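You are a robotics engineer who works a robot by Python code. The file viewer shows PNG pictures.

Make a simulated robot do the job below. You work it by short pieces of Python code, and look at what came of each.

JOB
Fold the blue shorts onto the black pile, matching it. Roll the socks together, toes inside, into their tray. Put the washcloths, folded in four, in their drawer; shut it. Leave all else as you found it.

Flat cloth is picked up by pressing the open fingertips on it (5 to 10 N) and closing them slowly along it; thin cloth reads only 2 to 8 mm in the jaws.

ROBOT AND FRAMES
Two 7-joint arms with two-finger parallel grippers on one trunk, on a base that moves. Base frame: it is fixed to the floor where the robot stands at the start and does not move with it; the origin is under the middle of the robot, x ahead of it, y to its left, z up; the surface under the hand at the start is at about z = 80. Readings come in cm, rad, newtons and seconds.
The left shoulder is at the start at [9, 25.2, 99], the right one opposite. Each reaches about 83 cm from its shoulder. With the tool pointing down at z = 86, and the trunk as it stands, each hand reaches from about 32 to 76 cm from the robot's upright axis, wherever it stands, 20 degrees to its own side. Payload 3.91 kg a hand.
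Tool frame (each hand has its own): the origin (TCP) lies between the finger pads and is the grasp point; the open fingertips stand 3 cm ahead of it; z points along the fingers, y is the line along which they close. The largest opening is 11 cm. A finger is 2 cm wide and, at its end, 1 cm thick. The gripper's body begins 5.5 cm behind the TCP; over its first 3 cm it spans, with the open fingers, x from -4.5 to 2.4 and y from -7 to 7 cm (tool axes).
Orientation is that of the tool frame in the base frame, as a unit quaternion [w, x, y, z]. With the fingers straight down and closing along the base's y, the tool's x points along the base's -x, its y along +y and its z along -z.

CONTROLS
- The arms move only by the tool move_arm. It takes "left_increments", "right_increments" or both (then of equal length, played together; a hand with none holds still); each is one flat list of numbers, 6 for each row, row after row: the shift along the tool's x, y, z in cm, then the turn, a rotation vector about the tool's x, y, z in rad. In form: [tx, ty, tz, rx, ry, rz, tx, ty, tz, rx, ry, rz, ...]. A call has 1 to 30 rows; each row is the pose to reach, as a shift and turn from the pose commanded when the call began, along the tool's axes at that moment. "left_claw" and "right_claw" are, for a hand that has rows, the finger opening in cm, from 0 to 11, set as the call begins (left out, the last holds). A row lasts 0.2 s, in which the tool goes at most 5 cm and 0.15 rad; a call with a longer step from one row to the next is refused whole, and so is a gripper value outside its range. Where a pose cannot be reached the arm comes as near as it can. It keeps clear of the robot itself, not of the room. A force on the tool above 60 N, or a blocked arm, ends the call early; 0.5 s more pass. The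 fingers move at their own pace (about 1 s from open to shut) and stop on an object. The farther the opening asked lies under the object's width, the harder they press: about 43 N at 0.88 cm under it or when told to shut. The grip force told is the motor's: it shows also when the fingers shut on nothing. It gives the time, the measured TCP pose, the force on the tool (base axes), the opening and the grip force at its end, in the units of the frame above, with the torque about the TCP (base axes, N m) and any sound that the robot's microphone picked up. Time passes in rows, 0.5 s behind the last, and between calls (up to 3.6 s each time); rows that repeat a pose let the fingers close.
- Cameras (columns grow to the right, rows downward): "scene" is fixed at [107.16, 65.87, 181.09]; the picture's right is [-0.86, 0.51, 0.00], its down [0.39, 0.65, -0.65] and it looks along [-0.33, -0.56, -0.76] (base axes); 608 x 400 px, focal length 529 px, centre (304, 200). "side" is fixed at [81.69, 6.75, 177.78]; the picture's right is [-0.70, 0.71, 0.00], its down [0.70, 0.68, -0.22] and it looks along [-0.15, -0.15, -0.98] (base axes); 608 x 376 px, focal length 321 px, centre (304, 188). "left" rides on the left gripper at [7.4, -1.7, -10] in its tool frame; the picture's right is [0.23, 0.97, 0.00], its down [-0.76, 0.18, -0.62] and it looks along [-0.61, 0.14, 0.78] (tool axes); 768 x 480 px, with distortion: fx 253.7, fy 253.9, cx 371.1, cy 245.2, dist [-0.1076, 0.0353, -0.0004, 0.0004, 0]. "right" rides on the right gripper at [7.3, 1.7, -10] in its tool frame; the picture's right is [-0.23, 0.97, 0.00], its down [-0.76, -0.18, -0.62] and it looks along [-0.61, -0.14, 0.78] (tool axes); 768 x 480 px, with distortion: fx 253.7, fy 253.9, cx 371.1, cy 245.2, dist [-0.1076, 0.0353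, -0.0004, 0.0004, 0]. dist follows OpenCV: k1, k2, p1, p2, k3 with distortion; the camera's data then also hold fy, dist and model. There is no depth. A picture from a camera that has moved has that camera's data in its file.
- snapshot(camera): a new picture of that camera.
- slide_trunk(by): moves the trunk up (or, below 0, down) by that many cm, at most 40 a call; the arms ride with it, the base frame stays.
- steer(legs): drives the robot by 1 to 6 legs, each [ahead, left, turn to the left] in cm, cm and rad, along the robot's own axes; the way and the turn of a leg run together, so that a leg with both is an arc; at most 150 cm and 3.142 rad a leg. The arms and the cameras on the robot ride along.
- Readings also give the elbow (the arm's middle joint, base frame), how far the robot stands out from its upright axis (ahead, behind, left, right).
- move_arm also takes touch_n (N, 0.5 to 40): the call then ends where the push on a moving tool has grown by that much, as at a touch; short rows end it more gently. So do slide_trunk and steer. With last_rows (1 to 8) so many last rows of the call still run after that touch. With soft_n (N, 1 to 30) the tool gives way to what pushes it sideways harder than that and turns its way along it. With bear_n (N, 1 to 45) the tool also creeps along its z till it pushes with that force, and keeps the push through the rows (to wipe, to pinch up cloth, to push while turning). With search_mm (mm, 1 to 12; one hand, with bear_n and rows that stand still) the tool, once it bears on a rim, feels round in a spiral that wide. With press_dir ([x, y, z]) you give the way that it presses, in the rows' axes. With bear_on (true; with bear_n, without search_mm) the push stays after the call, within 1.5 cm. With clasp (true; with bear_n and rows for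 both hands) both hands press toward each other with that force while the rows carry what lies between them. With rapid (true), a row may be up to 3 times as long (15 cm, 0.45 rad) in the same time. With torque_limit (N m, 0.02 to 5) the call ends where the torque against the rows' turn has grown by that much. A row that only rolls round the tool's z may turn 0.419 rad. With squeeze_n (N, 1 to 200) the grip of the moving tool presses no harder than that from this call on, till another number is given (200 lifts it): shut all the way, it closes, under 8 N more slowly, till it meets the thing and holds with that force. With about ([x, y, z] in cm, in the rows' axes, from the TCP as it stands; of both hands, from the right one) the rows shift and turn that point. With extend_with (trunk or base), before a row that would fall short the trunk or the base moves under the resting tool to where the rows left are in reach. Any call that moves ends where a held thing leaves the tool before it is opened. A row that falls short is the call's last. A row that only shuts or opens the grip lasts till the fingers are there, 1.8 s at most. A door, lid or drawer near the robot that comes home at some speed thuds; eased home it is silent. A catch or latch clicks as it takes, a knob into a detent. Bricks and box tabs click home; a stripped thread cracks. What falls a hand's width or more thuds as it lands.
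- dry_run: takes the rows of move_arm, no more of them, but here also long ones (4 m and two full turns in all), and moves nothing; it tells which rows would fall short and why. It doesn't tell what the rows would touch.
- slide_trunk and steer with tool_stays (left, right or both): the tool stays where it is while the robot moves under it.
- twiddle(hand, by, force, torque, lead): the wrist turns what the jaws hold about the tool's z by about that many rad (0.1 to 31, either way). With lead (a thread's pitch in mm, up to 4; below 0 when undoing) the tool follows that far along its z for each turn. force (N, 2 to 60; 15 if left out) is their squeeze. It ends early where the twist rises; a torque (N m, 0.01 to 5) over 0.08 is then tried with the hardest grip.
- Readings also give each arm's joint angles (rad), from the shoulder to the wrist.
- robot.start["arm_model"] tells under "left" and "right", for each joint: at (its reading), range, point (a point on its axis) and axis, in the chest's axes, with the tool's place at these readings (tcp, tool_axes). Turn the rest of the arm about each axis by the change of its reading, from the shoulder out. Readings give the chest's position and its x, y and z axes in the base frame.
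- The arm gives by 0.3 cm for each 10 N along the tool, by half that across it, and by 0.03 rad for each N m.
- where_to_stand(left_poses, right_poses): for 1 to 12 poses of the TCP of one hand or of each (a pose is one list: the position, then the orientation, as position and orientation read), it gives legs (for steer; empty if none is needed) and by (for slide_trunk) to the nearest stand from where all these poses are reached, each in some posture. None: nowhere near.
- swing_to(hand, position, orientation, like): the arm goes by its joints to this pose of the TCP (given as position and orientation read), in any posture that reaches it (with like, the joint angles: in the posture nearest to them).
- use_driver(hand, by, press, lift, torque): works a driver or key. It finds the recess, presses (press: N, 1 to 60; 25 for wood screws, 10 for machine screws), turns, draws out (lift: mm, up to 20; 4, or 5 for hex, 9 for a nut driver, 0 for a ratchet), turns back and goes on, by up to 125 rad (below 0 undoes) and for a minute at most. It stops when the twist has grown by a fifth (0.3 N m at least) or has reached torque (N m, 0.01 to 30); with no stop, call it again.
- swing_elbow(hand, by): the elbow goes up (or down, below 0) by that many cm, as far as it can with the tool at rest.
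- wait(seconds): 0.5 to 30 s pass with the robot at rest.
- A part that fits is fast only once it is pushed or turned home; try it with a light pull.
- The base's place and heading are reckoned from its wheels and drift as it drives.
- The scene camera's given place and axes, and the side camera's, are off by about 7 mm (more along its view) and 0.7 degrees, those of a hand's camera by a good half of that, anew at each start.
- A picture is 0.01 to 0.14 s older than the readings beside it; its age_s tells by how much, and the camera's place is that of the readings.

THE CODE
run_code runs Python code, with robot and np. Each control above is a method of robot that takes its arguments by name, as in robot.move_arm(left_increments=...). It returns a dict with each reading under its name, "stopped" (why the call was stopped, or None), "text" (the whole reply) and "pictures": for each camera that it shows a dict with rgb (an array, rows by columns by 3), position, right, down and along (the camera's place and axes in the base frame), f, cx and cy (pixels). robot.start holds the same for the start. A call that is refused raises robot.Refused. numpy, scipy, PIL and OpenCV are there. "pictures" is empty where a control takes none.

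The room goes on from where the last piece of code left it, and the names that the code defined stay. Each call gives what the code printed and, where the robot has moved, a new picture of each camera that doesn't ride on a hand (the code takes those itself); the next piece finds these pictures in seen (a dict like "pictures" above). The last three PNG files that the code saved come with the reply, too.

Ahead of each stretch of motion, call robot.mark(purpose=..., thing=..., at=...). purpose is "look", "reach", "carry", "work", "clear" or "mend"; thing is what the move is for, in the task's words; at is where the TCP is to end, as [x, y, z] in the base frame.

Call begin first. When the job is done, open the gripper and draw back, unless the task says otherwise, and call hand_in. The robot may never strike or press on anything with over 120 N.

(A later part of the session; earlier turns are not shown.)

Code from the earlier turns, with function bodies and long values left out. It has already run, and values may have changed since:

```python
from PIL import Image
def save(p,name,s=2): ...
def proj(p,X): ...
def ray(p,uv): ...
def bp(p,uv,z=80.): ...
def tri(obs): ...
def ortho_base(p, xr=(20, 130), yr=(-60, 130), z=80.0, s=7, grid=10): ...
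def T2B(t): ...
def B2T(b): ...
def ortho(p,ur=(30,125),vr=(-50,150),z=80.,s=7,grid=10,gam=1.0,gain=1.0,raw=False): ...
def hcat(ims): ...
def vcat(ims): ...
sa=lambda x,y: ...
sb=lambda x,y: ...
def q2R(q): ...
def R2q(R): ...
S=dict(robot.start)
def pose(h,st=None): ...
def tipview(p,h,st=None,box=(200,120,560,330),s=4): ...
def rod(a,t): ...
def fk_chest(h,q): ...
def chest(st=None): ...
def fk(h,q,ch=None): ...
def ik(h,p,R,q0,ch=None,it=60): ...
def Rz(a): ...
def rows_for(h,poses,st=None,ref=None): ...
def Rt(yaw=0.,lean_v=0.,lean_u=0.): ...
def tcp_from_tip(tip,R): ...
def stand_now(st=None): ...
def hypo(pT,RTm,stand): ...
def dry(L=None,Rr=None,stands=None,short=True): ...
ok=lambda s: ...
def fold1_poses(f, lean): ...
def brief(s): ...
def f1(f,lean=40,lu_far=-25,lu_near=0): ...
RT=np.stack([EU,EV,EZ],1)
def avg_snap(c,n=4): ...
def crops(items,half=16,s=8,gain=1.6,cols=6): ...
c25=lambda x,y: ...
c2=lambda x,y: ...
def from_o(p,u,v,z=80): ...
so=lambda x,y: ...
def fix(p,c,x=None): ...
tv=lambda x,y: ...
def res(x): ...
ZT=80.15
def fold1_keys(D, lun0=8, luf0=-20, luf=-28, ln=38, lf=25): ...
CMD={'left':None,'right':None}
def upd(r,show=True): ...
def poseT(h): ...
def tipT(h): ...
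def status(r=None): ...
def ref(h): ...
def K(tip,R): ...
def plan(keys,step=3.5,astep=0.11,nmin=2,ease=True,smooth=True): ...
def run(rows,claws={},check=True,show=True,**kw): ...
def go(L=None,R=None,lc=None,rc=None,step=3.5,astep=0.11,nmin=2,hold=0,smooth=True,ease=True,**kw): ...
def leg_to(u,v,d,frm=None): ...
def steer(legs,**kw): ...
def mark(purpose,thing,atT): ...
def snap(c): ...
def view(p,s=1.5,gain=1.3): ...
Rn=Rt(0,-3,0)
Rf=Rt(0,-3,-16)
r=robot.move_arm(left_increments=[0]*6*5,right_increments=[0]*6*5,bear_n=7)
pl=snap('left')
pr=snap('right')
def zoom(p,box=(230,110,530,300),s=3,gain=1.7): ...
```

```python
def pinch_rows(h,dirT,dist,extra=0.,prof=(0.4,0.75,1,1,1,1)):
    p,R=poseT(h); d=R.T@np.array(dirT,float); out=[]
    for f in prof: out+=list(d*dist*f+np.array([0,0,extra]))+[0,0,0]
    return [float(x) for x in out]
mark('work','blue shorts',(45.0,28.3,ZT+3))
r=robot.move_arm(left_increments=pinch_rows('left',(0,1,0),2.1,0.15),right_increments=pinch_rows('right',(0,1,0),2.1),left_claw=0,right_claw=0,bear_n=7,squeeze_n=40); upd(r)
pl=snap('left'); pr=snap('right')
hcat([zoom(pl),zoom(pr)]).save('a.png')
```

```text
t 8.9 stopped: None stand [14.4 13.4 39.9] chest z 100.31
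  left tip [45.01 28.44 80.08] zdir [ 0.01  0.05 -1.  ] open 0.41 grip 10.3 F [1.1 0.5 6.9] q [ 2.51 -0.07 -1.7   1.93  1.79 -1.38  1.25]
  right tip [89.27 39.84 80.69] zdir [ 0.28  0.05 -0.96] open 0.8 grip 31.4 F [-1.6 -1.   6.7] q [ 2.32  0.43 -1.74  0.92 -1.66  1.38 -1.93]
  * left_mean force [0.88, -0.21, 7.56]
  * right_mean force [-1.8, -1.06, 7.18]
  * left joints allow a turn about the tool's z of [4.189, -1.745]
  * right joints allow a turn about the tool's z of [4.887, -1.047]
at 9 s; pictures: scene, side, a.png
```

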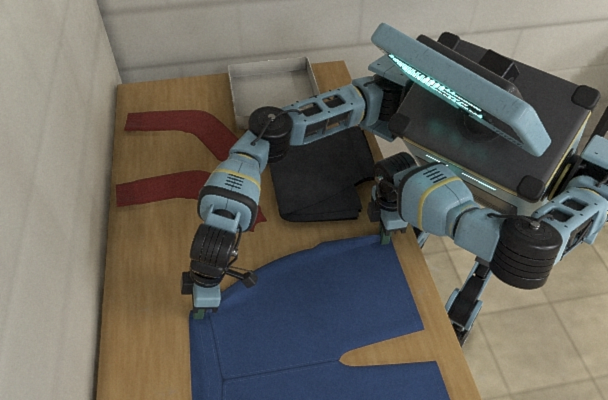

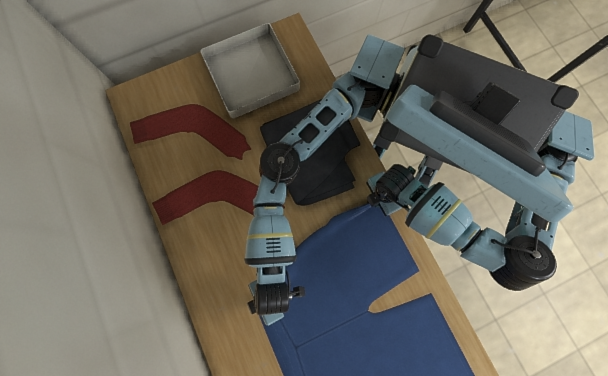

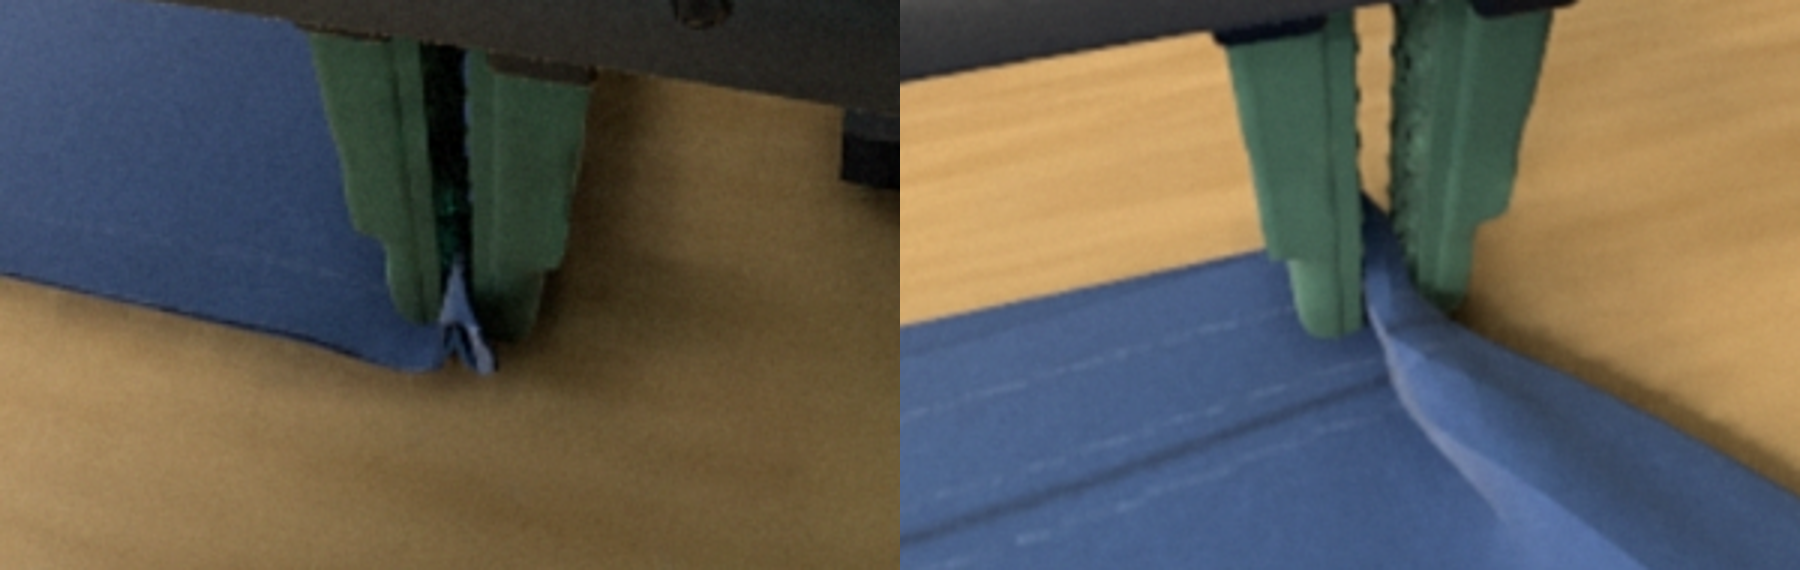

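```python
mark('work','blue shorts',(45.6,38,ZT+19))
r=go(L=[K((45.2,31,ZT+6),Rt(0,4,0)),K((45.6,38,ZT+16),Rt(0,20,0))],R=[K((89.2,40.8,ZT+3.5),Rt(0,-2,-19)),K((89.0,43.3,ZT+7.5),Rt(0,0,-23))],lc=0,rc=0,step=2.5,squeeze_n=200)
pl=snap('left'); pr=snap('right')
hcat([view(pl,1.2),view(pr,1.2)]).save('a.png')
def fixedviews(box1=(150,180,480,400),box2=(200,150,500,376),s=3):
    a=snap('scene'); b=snap('side')
    return hcat([Image.fromarray(np.clip(p['rgb'][bx[1]:bx[3],bx[0]:bx[2]]*1.3,0,255).astype(np.uint8)).resize((int((bx[2]-bx[0])*s),int((bx[3]-bx[1])*s)),Image.BICUBIC) for p,bx in ((a,box1),(b,box2))])
fixedviews().save('b.png')
```

```text
t 11.4 stopped: None stand [14.4 13.4 39.9] chest z 100.26
  left tip [45.69 38.   95.82] zdir [-0.01 -0.34 -0.94] open 0.41 grip 9.2 F [ 0.4  0.1 -0.6] q [ 2.48  0.35 -1.36  1.78  2.14 -1.55  0.83]
  right tip [89.08 43.39 87.21] zdir [ 0.39 -0.   -0.92] open 0.78 grip 30.2 F [-0.4 -0.  -0.5] q [ 2.41  0.26 -1.76  0.75 -1.71  1.47 -1.96]
  * left joints allow a turn about the tool's z of [4.014, -2.443]
  * right joints allow a turn about the tool's z of [4.887, -1.047]
at 12 s; pictures: scene, side, a.png, b.png
```

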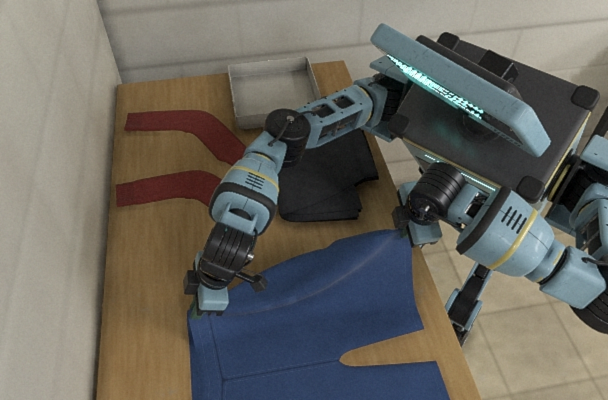

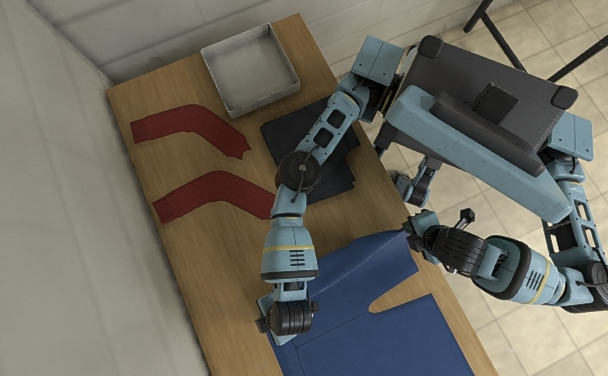

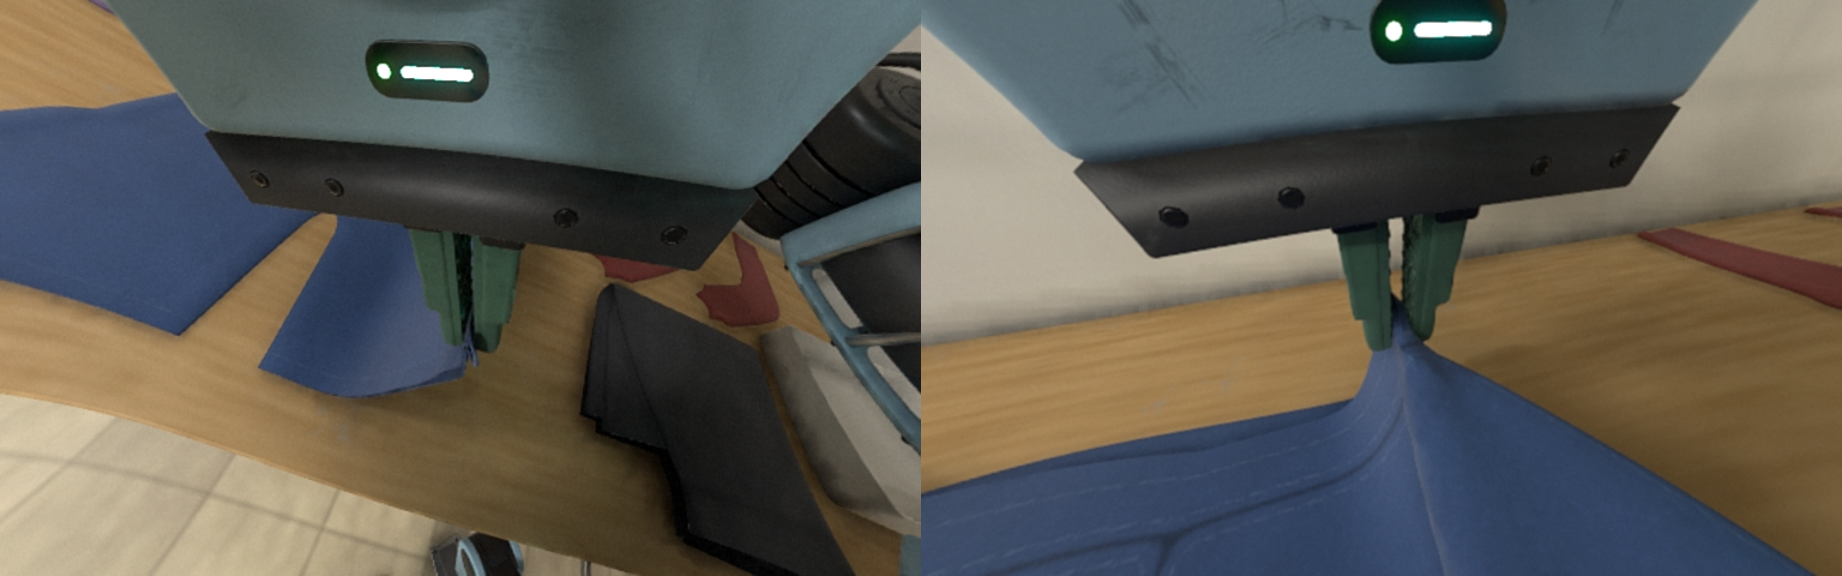

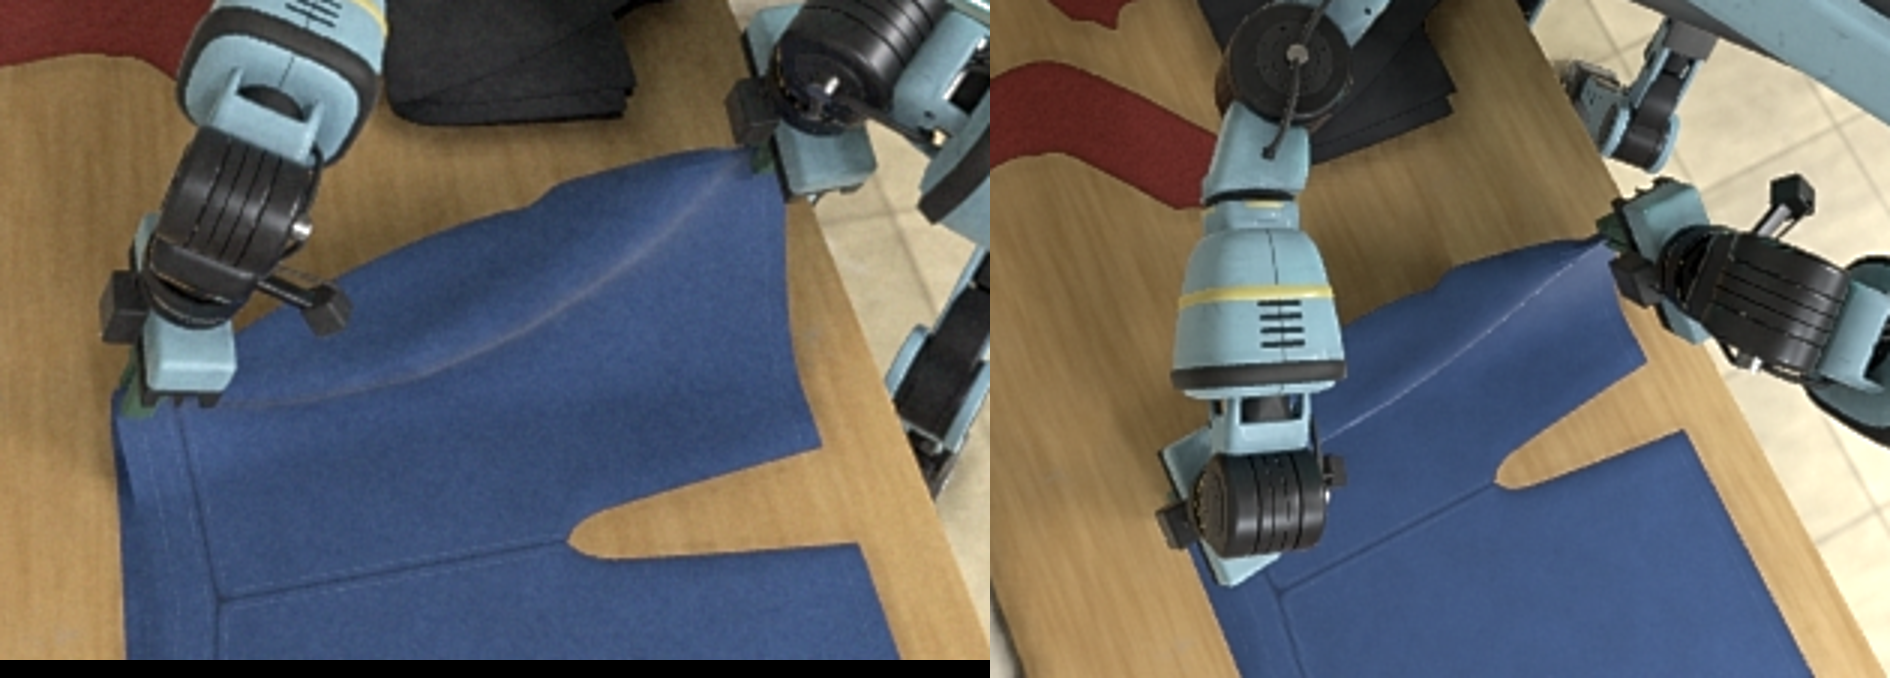

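```python
u0,v0,d0=stand_now()
mark('work','blue shorts',(45.6,70,ZT+19))
r=steer([leg_to(u0,v0+11,d0)],tool_stays='right')
if not r['stopped']:
    u1,v1,d1=stand_now()
    far=tipT('right')[1]
    r=steer([leg_to(u0,v1+(64.3-far),d0)])
pl=snap('left'); pr=snap('right')
hcat([view(pl,1.2),view(pr,1.2)]).save('a.png')
hcat([ortho(p,ur=(35,100),vr=(35,105),z=ZT+.4,s=13,grid=5,gain=1.4) for p in (pl,pr)]).save('b.png')
```

```text
t 15.5 stopped: None stand [14.  24.6 40. ] chest z 100.28
  left tip [45.61 48.96 95.87] zdir [-0.01 -0.34 -0.94] open 0.41 grip 9.6 F [ 0.5 -0.2 -0.5] q [ 2.48  0.35 -1.36  1.78  2.14 -1.55  0.83]
  right tip [88.97 43.38 87.18] zdir [ 0.39 -0.   -0.92] open 0.78 grip 30.5 F [-0.   0.4 -0.9] q [ 2.48  0.66 -1.77  1.3  -1.74  1.5  -1.82]
t 17.8 stopped: None stand [14.8 44.8 39.6] chest z 100.27
  left tip [46.23 69.53 95.85] zdir [-0.01 -0.34 -0.94] open 0.41 grip 9.8 F [ 0.7  0.1 -0.6] q [ 2.48  0.35 -1.36  1.78  2.14 -1.55  0.83]
  right tip [89.59 63.81 87.18] zdir [ 0.39 -0.01 -0.92] open 0.78 grip 29.9 F [-0.4  0.1 -0.6] q [ 2.48  0.66 -1.77  1.3  -1.74  1.5  -1.82]
at 18 s; pictures: scene, side, a.png, b.png
```

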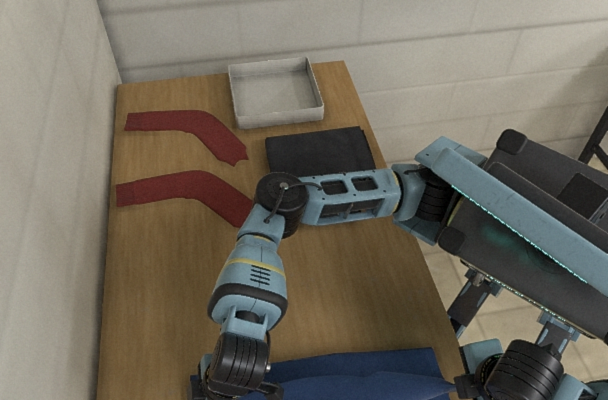

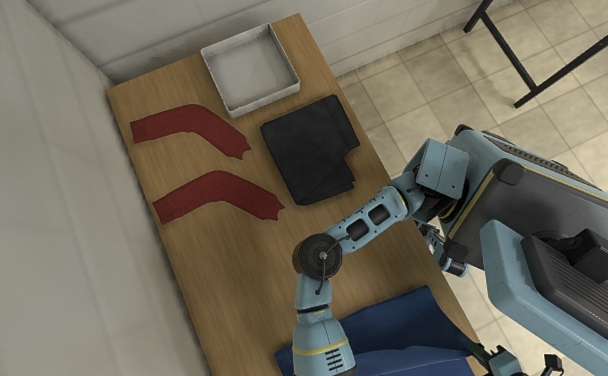

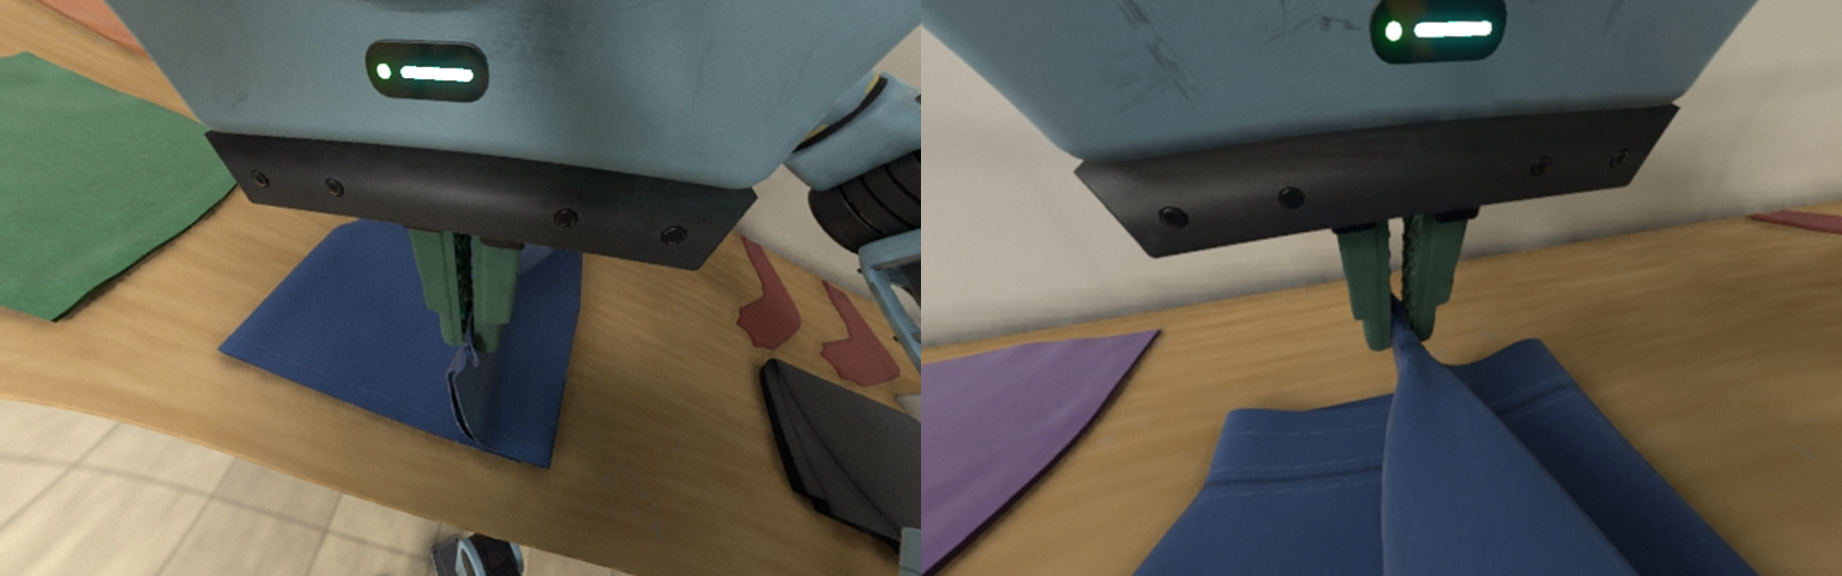

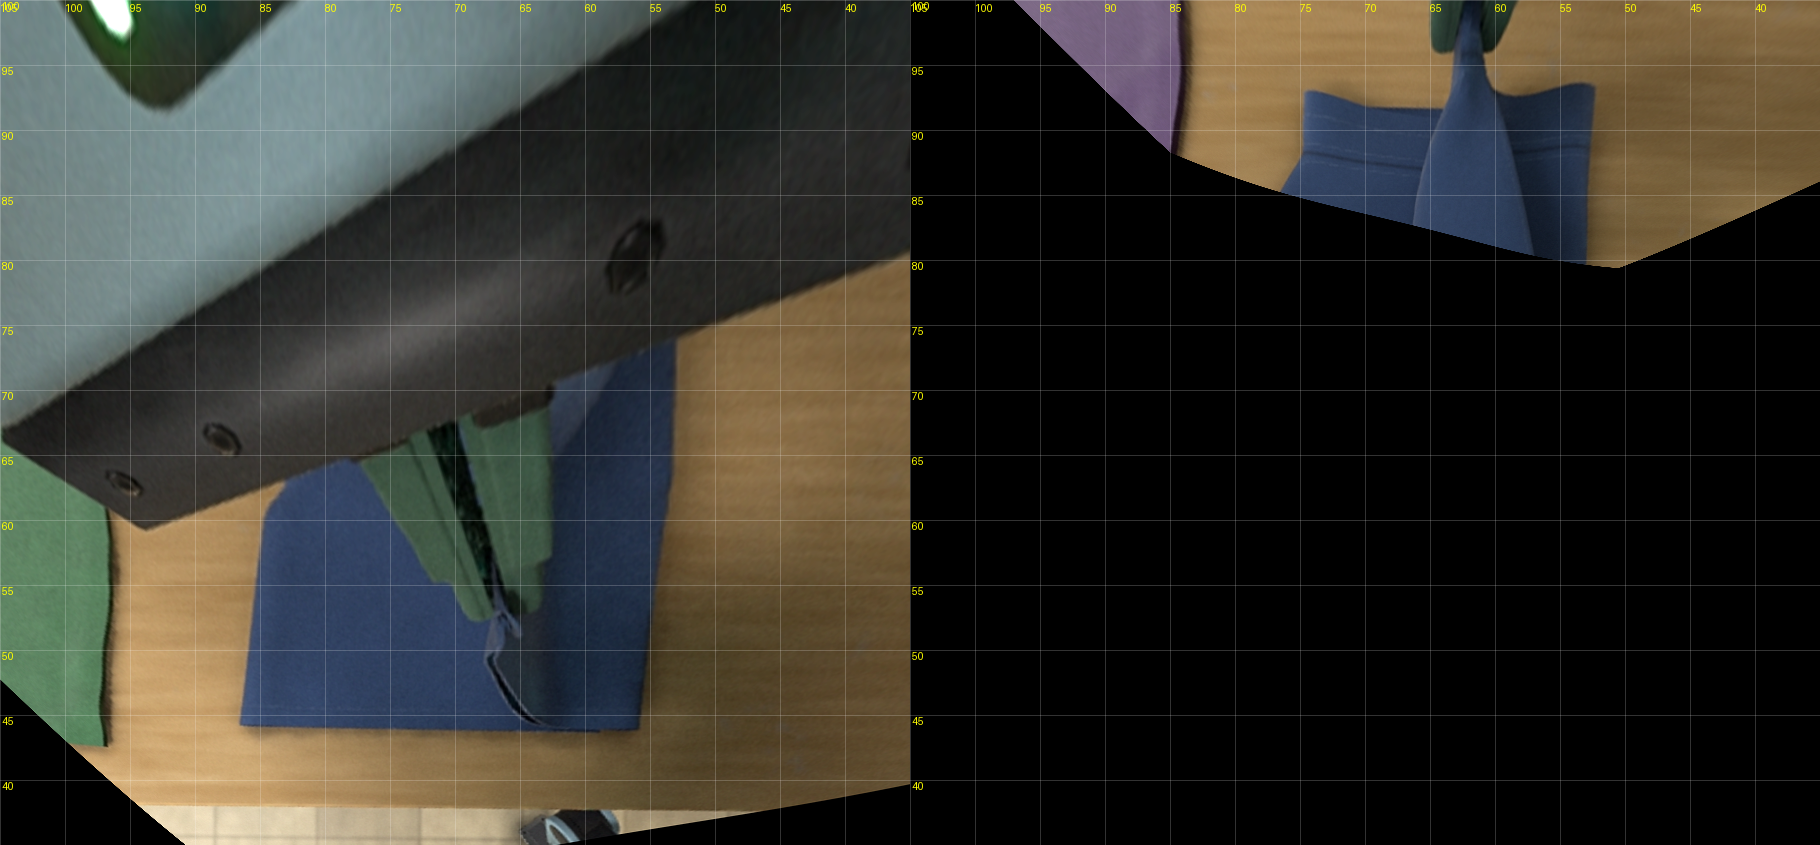

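```python
def dist_tips(a,b): return np.linalg.norm(np.array(a)-b)
n1=(45.4,76.5,ZT+9); f1=(89.9,67.3,ZT+4.8); n2=(45.65,82.0,ZT+1.9); f2=(89.95,70.2,ZT+2.1)
print(dist_tips(n1,f1),dist_tips(n2,f2))
for lf,luf in ((40,-20),(35,-20),(30,-22),(30,-25),(25,-25)):
    print(lf,luf,brief(dry(L=[K(n1,Rt(0,36,0)),K(n2,Rt(0,45,0)),K(np.add(n2,(0,4,4)),Rt(0,45,0))],Rr=[K(f1,Rt(0,lf*.6,-23)),K(f2,Rt(0,lf,luf)),K(np.add(f2,(0,2.5,3)),Rt(0,lf,luf))])))
for h,k in (('left',K(n2,Rt(0,45,0))),('right',K(f2,Rt(0,30,-22)))):
    q,e1,e2=ik(h,T2B(k[0]),RT@k[1],S[h+'_joint angles']); print(h,q.round(2),e1,B2T(fk(h,q)[2]).round(1)[[3,5]])
```

```text
45.6347455345157 45.84506516518436
40 -20 right row 2, 3 (row 2: the arm is stretched; short by 3.0 cm and 0.175 rad
35 -20 right row 2, 3 (row 2: the arm is stretched; short by 2.3 cm and 0.122 rad
30 -22 right row 2, 3 (row 2: the arm is stretched; short by 1.2 cm and 0.052 rad
30 -25 right row 2, 3 (row 2: the arm is stretched; short by 0.5 cm and 0.017 rad
25 -25 right row 3 (row 3: the arm is stretched; short by 2.5 cm and 0.0 rad
left [ 2.03  0.67 -1.37  1.63  2.2  -1.47  0.25] 1.3404384804910647e-05 [[ 15.2 102.1  94.8]
 [ 45.7  97.6  97.6]]
right [ 2.29  0.07 -1.89  0.48 -1.86  1.7  -2.21] 1.0916110314783183 [[ 63.2  53.2 101. ]
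 [ 80.3  78.9  99.9]]
at 19 s; pictures: scene, side
```

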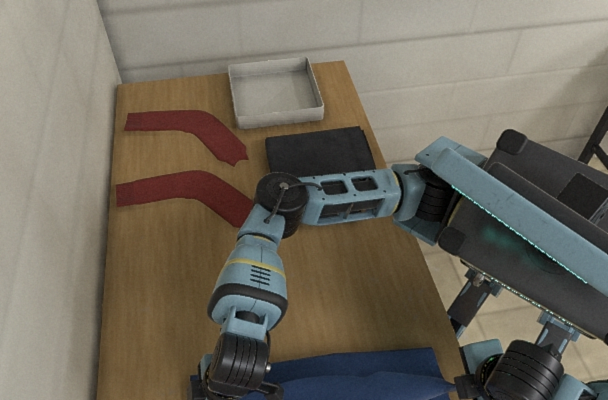

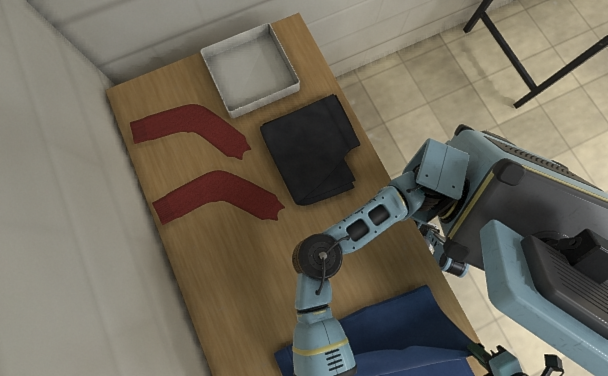

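```python
u0,v0,d0=stand_now()
mark('work','blue shorts',(45.65,84,ZT+4))
r=steer([leg_to(u0+0.3,v0+6.0,d0)],tool_stays='right')
best=None
for lf,luf in ((42,-20),(38,-20),(35,-22),(30,-22),(25,-25)):
    t=dry(L=[K((45.6,79,ZT+8.5),Rt(0,36,0)),K(n2,Rt(0,45,0))],Rr=[K(f1,Rt(0,lf*.6,-23)),K(f2,Rt(0,lf,luf))])
    if ok(t): best=(lf,luf); break
print(best)
RnE=Rt(0,45,0); RfE=Rt(0,*best)
n1=(45.8,79,ZT+8.5); print(dist_tips(n1,f1))
r=go(L=[K(n1,Rt(0,36,0)),K(n2,RnE)],R=[K(f1,Rt(0,best[0]*.6,-23)),K(f2,RfE)],step=2.5,astep=0.09)
pl=snap('left'); pr=snap('right')
hcat([view(pl,1.2),view(pr,1.2)]).save('a.png')
hcat([ortho(p,ur=(35,100),vr=(35,105),z=ZT+.4,s=13,grid=5,gain=1.4) for p in (pl,pr)]).save('b.png')
```

```text
t 20.8 stopped: None stand [15.1 51.3 39.6] chest z 100.28
  left tip [46.49 75.42 95.84] zdir [-0.01 -0.34 -0.94] open 0.41 grip 10.0 F [ 1.6 -0.6 -0.8] q [ 2.48  0.35 -1.36  1.78  2.14 -1.55  0.83]
  right tip [89.51 63.7  87.2 ] zdir [ 0.39 -0.01 -0.92] open 0.78 grip 30.4 F [-1.   0.4  0. ] q [ 2.5   0.84 -1.77  1.5  -1.76  1.52 -1.81]
(42, -20)
45.77543009082493
t 23.7 stopped: None stand [15.1 51.3 39.6] chest z 100.33
  left tip [45.73 82.   82.1 ] zdir [ 0.   -0.71 -0.71] open 0.41 grip 9.8 F [ 1.1 -0.7 -0.2] q [ 2.01  0.63 -1.36  1.78  2.15 -1.36  0.4 ]
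  right tip [89.88 70.19 82.29] zdir [ 0.34 -0.63 -0.7 ] open 0.8 grip 30.9 F [-0.8 -0.8 -0.7] q [ 2.22 -0.02 -1.93  0.21 -1.96  1.82 -2.44]
  * left joints allow a turn about the tool's z of [3.491, -3.142]
  * right joints allow a turn about the tool's z of [5.411, -0.524]
at 24 s; pictures: scene, side, a.png, b.png
```

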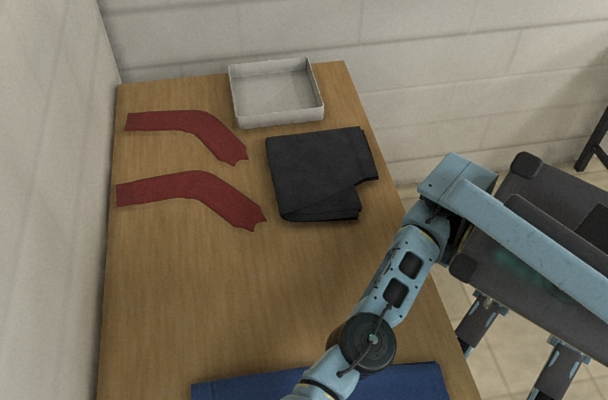

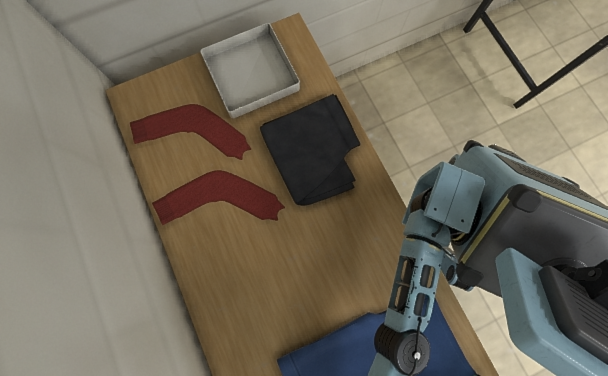

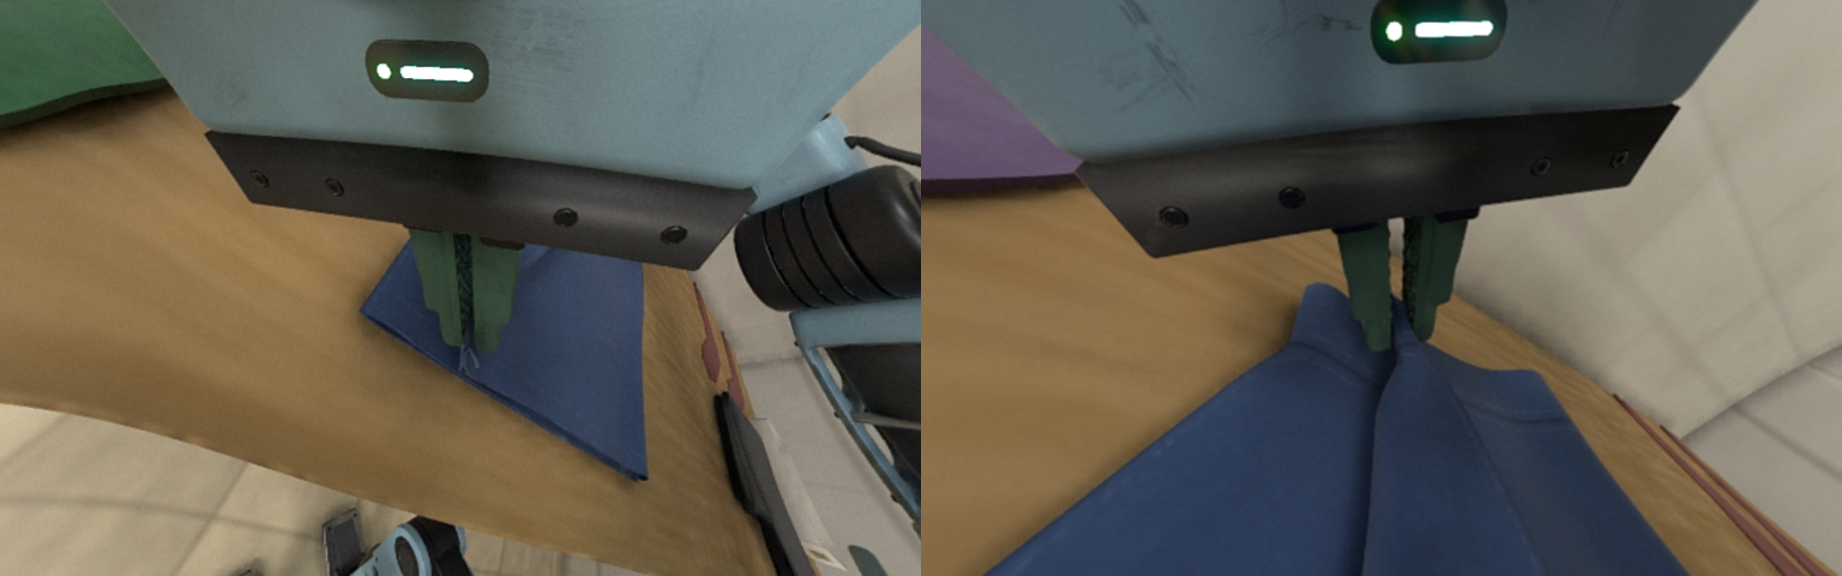

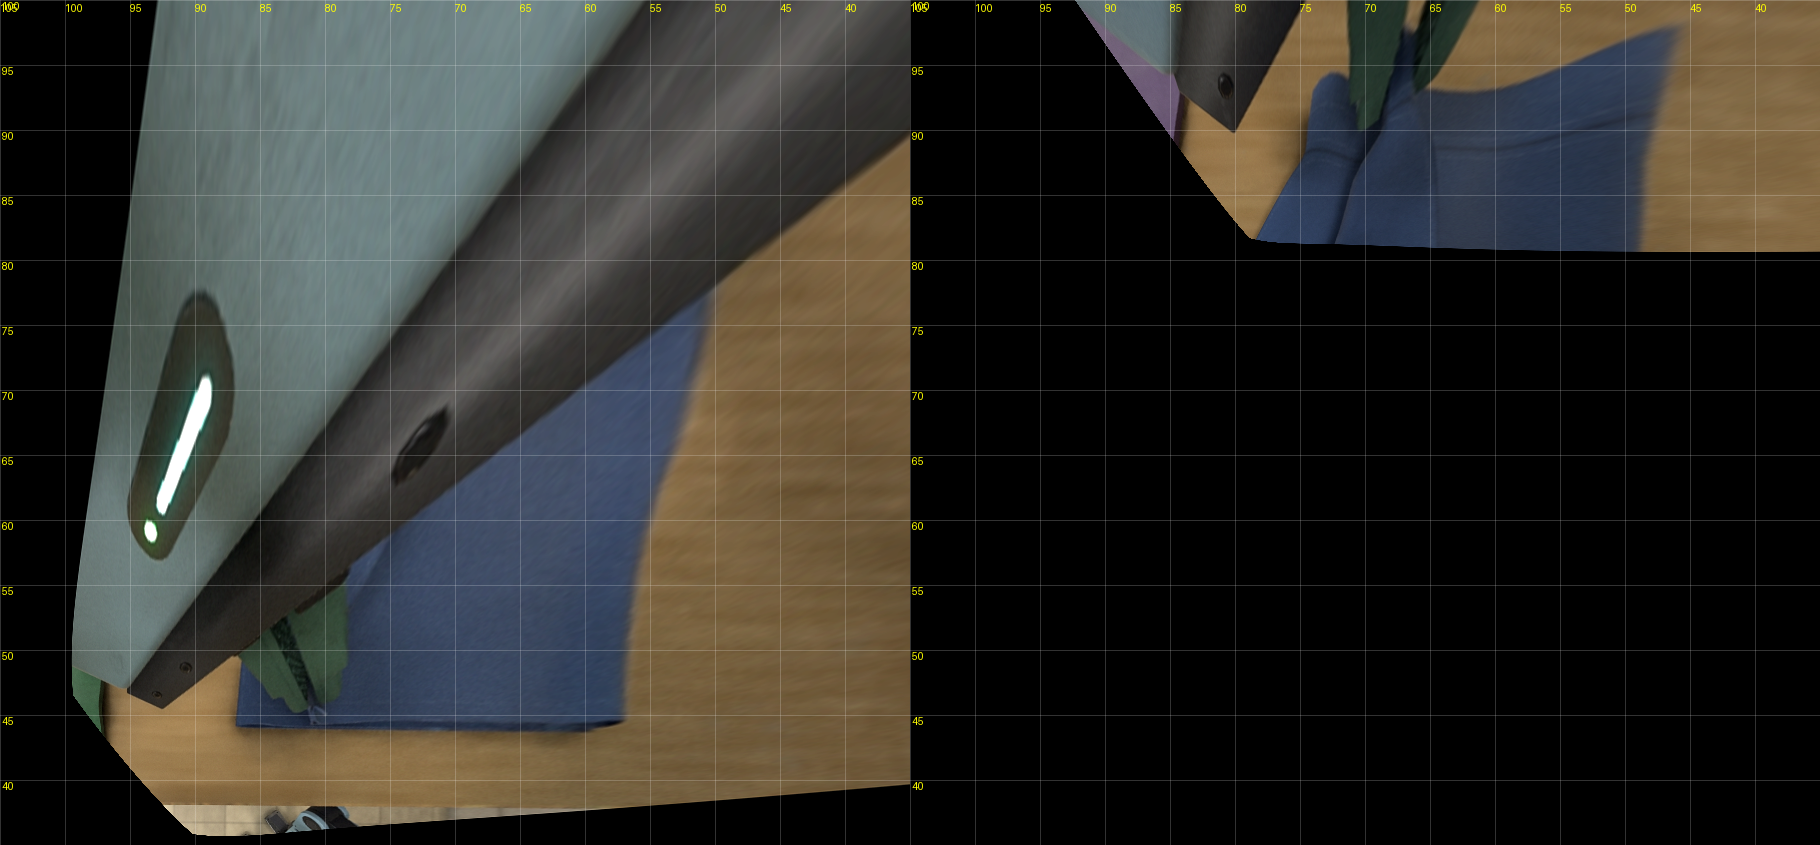

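```python
mark('clear','blue shorts',(45.65,88,ZT+12))
r=go(L=[K(np.add(n2,(0,0.3,0.9)),RnE)],R=[K(np.add(f2,(0,0,0.9)),Rt(0,40,-20))],lc=4.5,rc=4.5,nmin=2,hold=2)
pl=snap('left'); pr=snap('right')
hcat([view(pl,1.2),view(pr,1.2)]).save('a.png')
```

```text
t 25.0 stopped: None stand [15.1 51.3 39.6] chest z 100.33
  left tip [45.66 82.32 82.96] zdir [ 0.   -0.71 -0.71] open 4.54 grip 0.1 F [ 0.2 -0.2 -0.2] q [ 2.02  0.63 -1.35  1.77  2.16 -1.38  0.4 ]
  right tip [89.95 70.22 83.14] zdir [ 0.34 -0.61 -0.72] open 4.51 grip 0.1 F [ 0.5 -1.1 -0.3] q [ 2.28  0.04 -2.02  0.37 -1.83  1.83 -2.36]
  * left_mean force [0.0, -0.1, -0.19]
  * right_mean force [0.0, -1.01, -0.61]
  * left joints allow a turn about the tool's z of [3.491, -3.142]
  * right joints allow a turn about the tool's z of [5.411, -0.698]
at 25 s; pictures: scene, side, a.png
```

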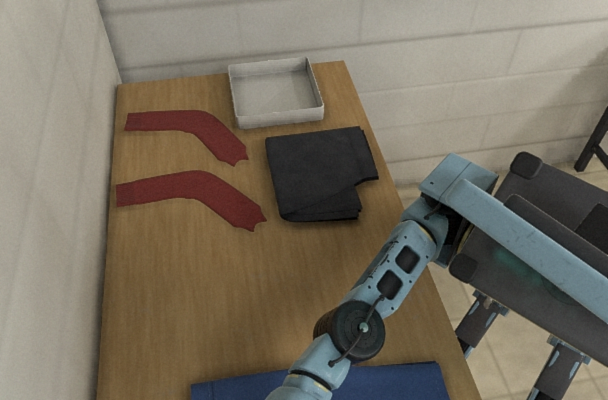

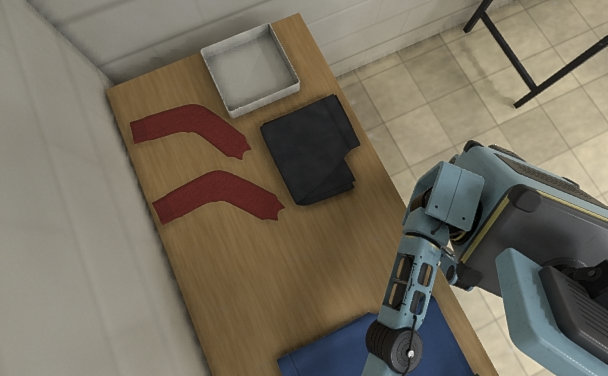

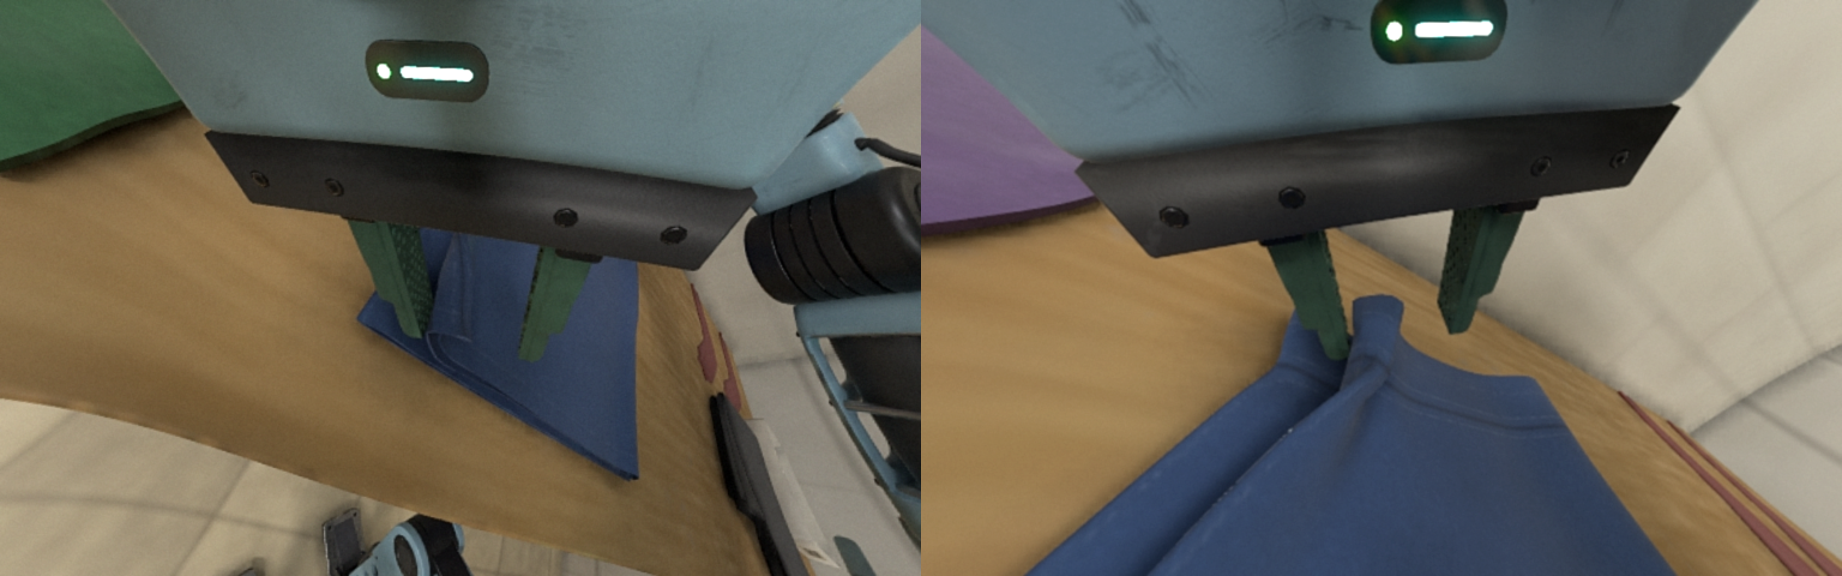

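```python
mark('clear','blue shorts',(50,84,ZT+19))
r=go(L=[K((45.65,87,ZT+4.2),Rt(0,35,0)),K((47,88,ZT+10),Rt(0,15,0)),K((50,84,ZT+17),Rt(0,0,0))],R=[K((89.9,75.0,ZT+4.4),Rt(0,22,-22)),K((87,74,ZT+10),Rt(0,8,-20)),K((80,66,ZT+17),Rt(0,0,-10))],step=3)
pl=snap('left'); pr=snap('right')
hcat([view(pl,1.2),view(pr,1.2)]).save('a.png')
hcat([ortho(p,ur=(35,105),vr=(45,115),z=ZT+.8,s=13,grid=5,gain=1.4) for p in (pl,pr)]).save('b.png')
```

```text
t 28.2 stopped: None stand [15.1 51.3 39.6] chest z 100.5
  left tip [50.01 84.06 97.2 ] zdir [ 0.   -0.01 -1.  ] open 4.52 grip 0.0 F [-0.1  0.1  0.1] q [ 2.56  0.29 -1.43  1.6   1.94 -1.79  0.68]
  right tip [79.98 65.99 97.19] zdir [ 0.18  0.   -0.98] open 4.51 grip 0.1 F [ 0.2  0.4 -0.4] q [ 2.62  0.75 -1.62  1.48 -1.46  1.81 -1.74]
  * left joints allow a turn about the tool's z of [3.665, -2.443]
  * right joints allow a turn about the tool's z of [4.712, -1.222]
at 28 s; pictures: scene, side, a.png, b.png
```

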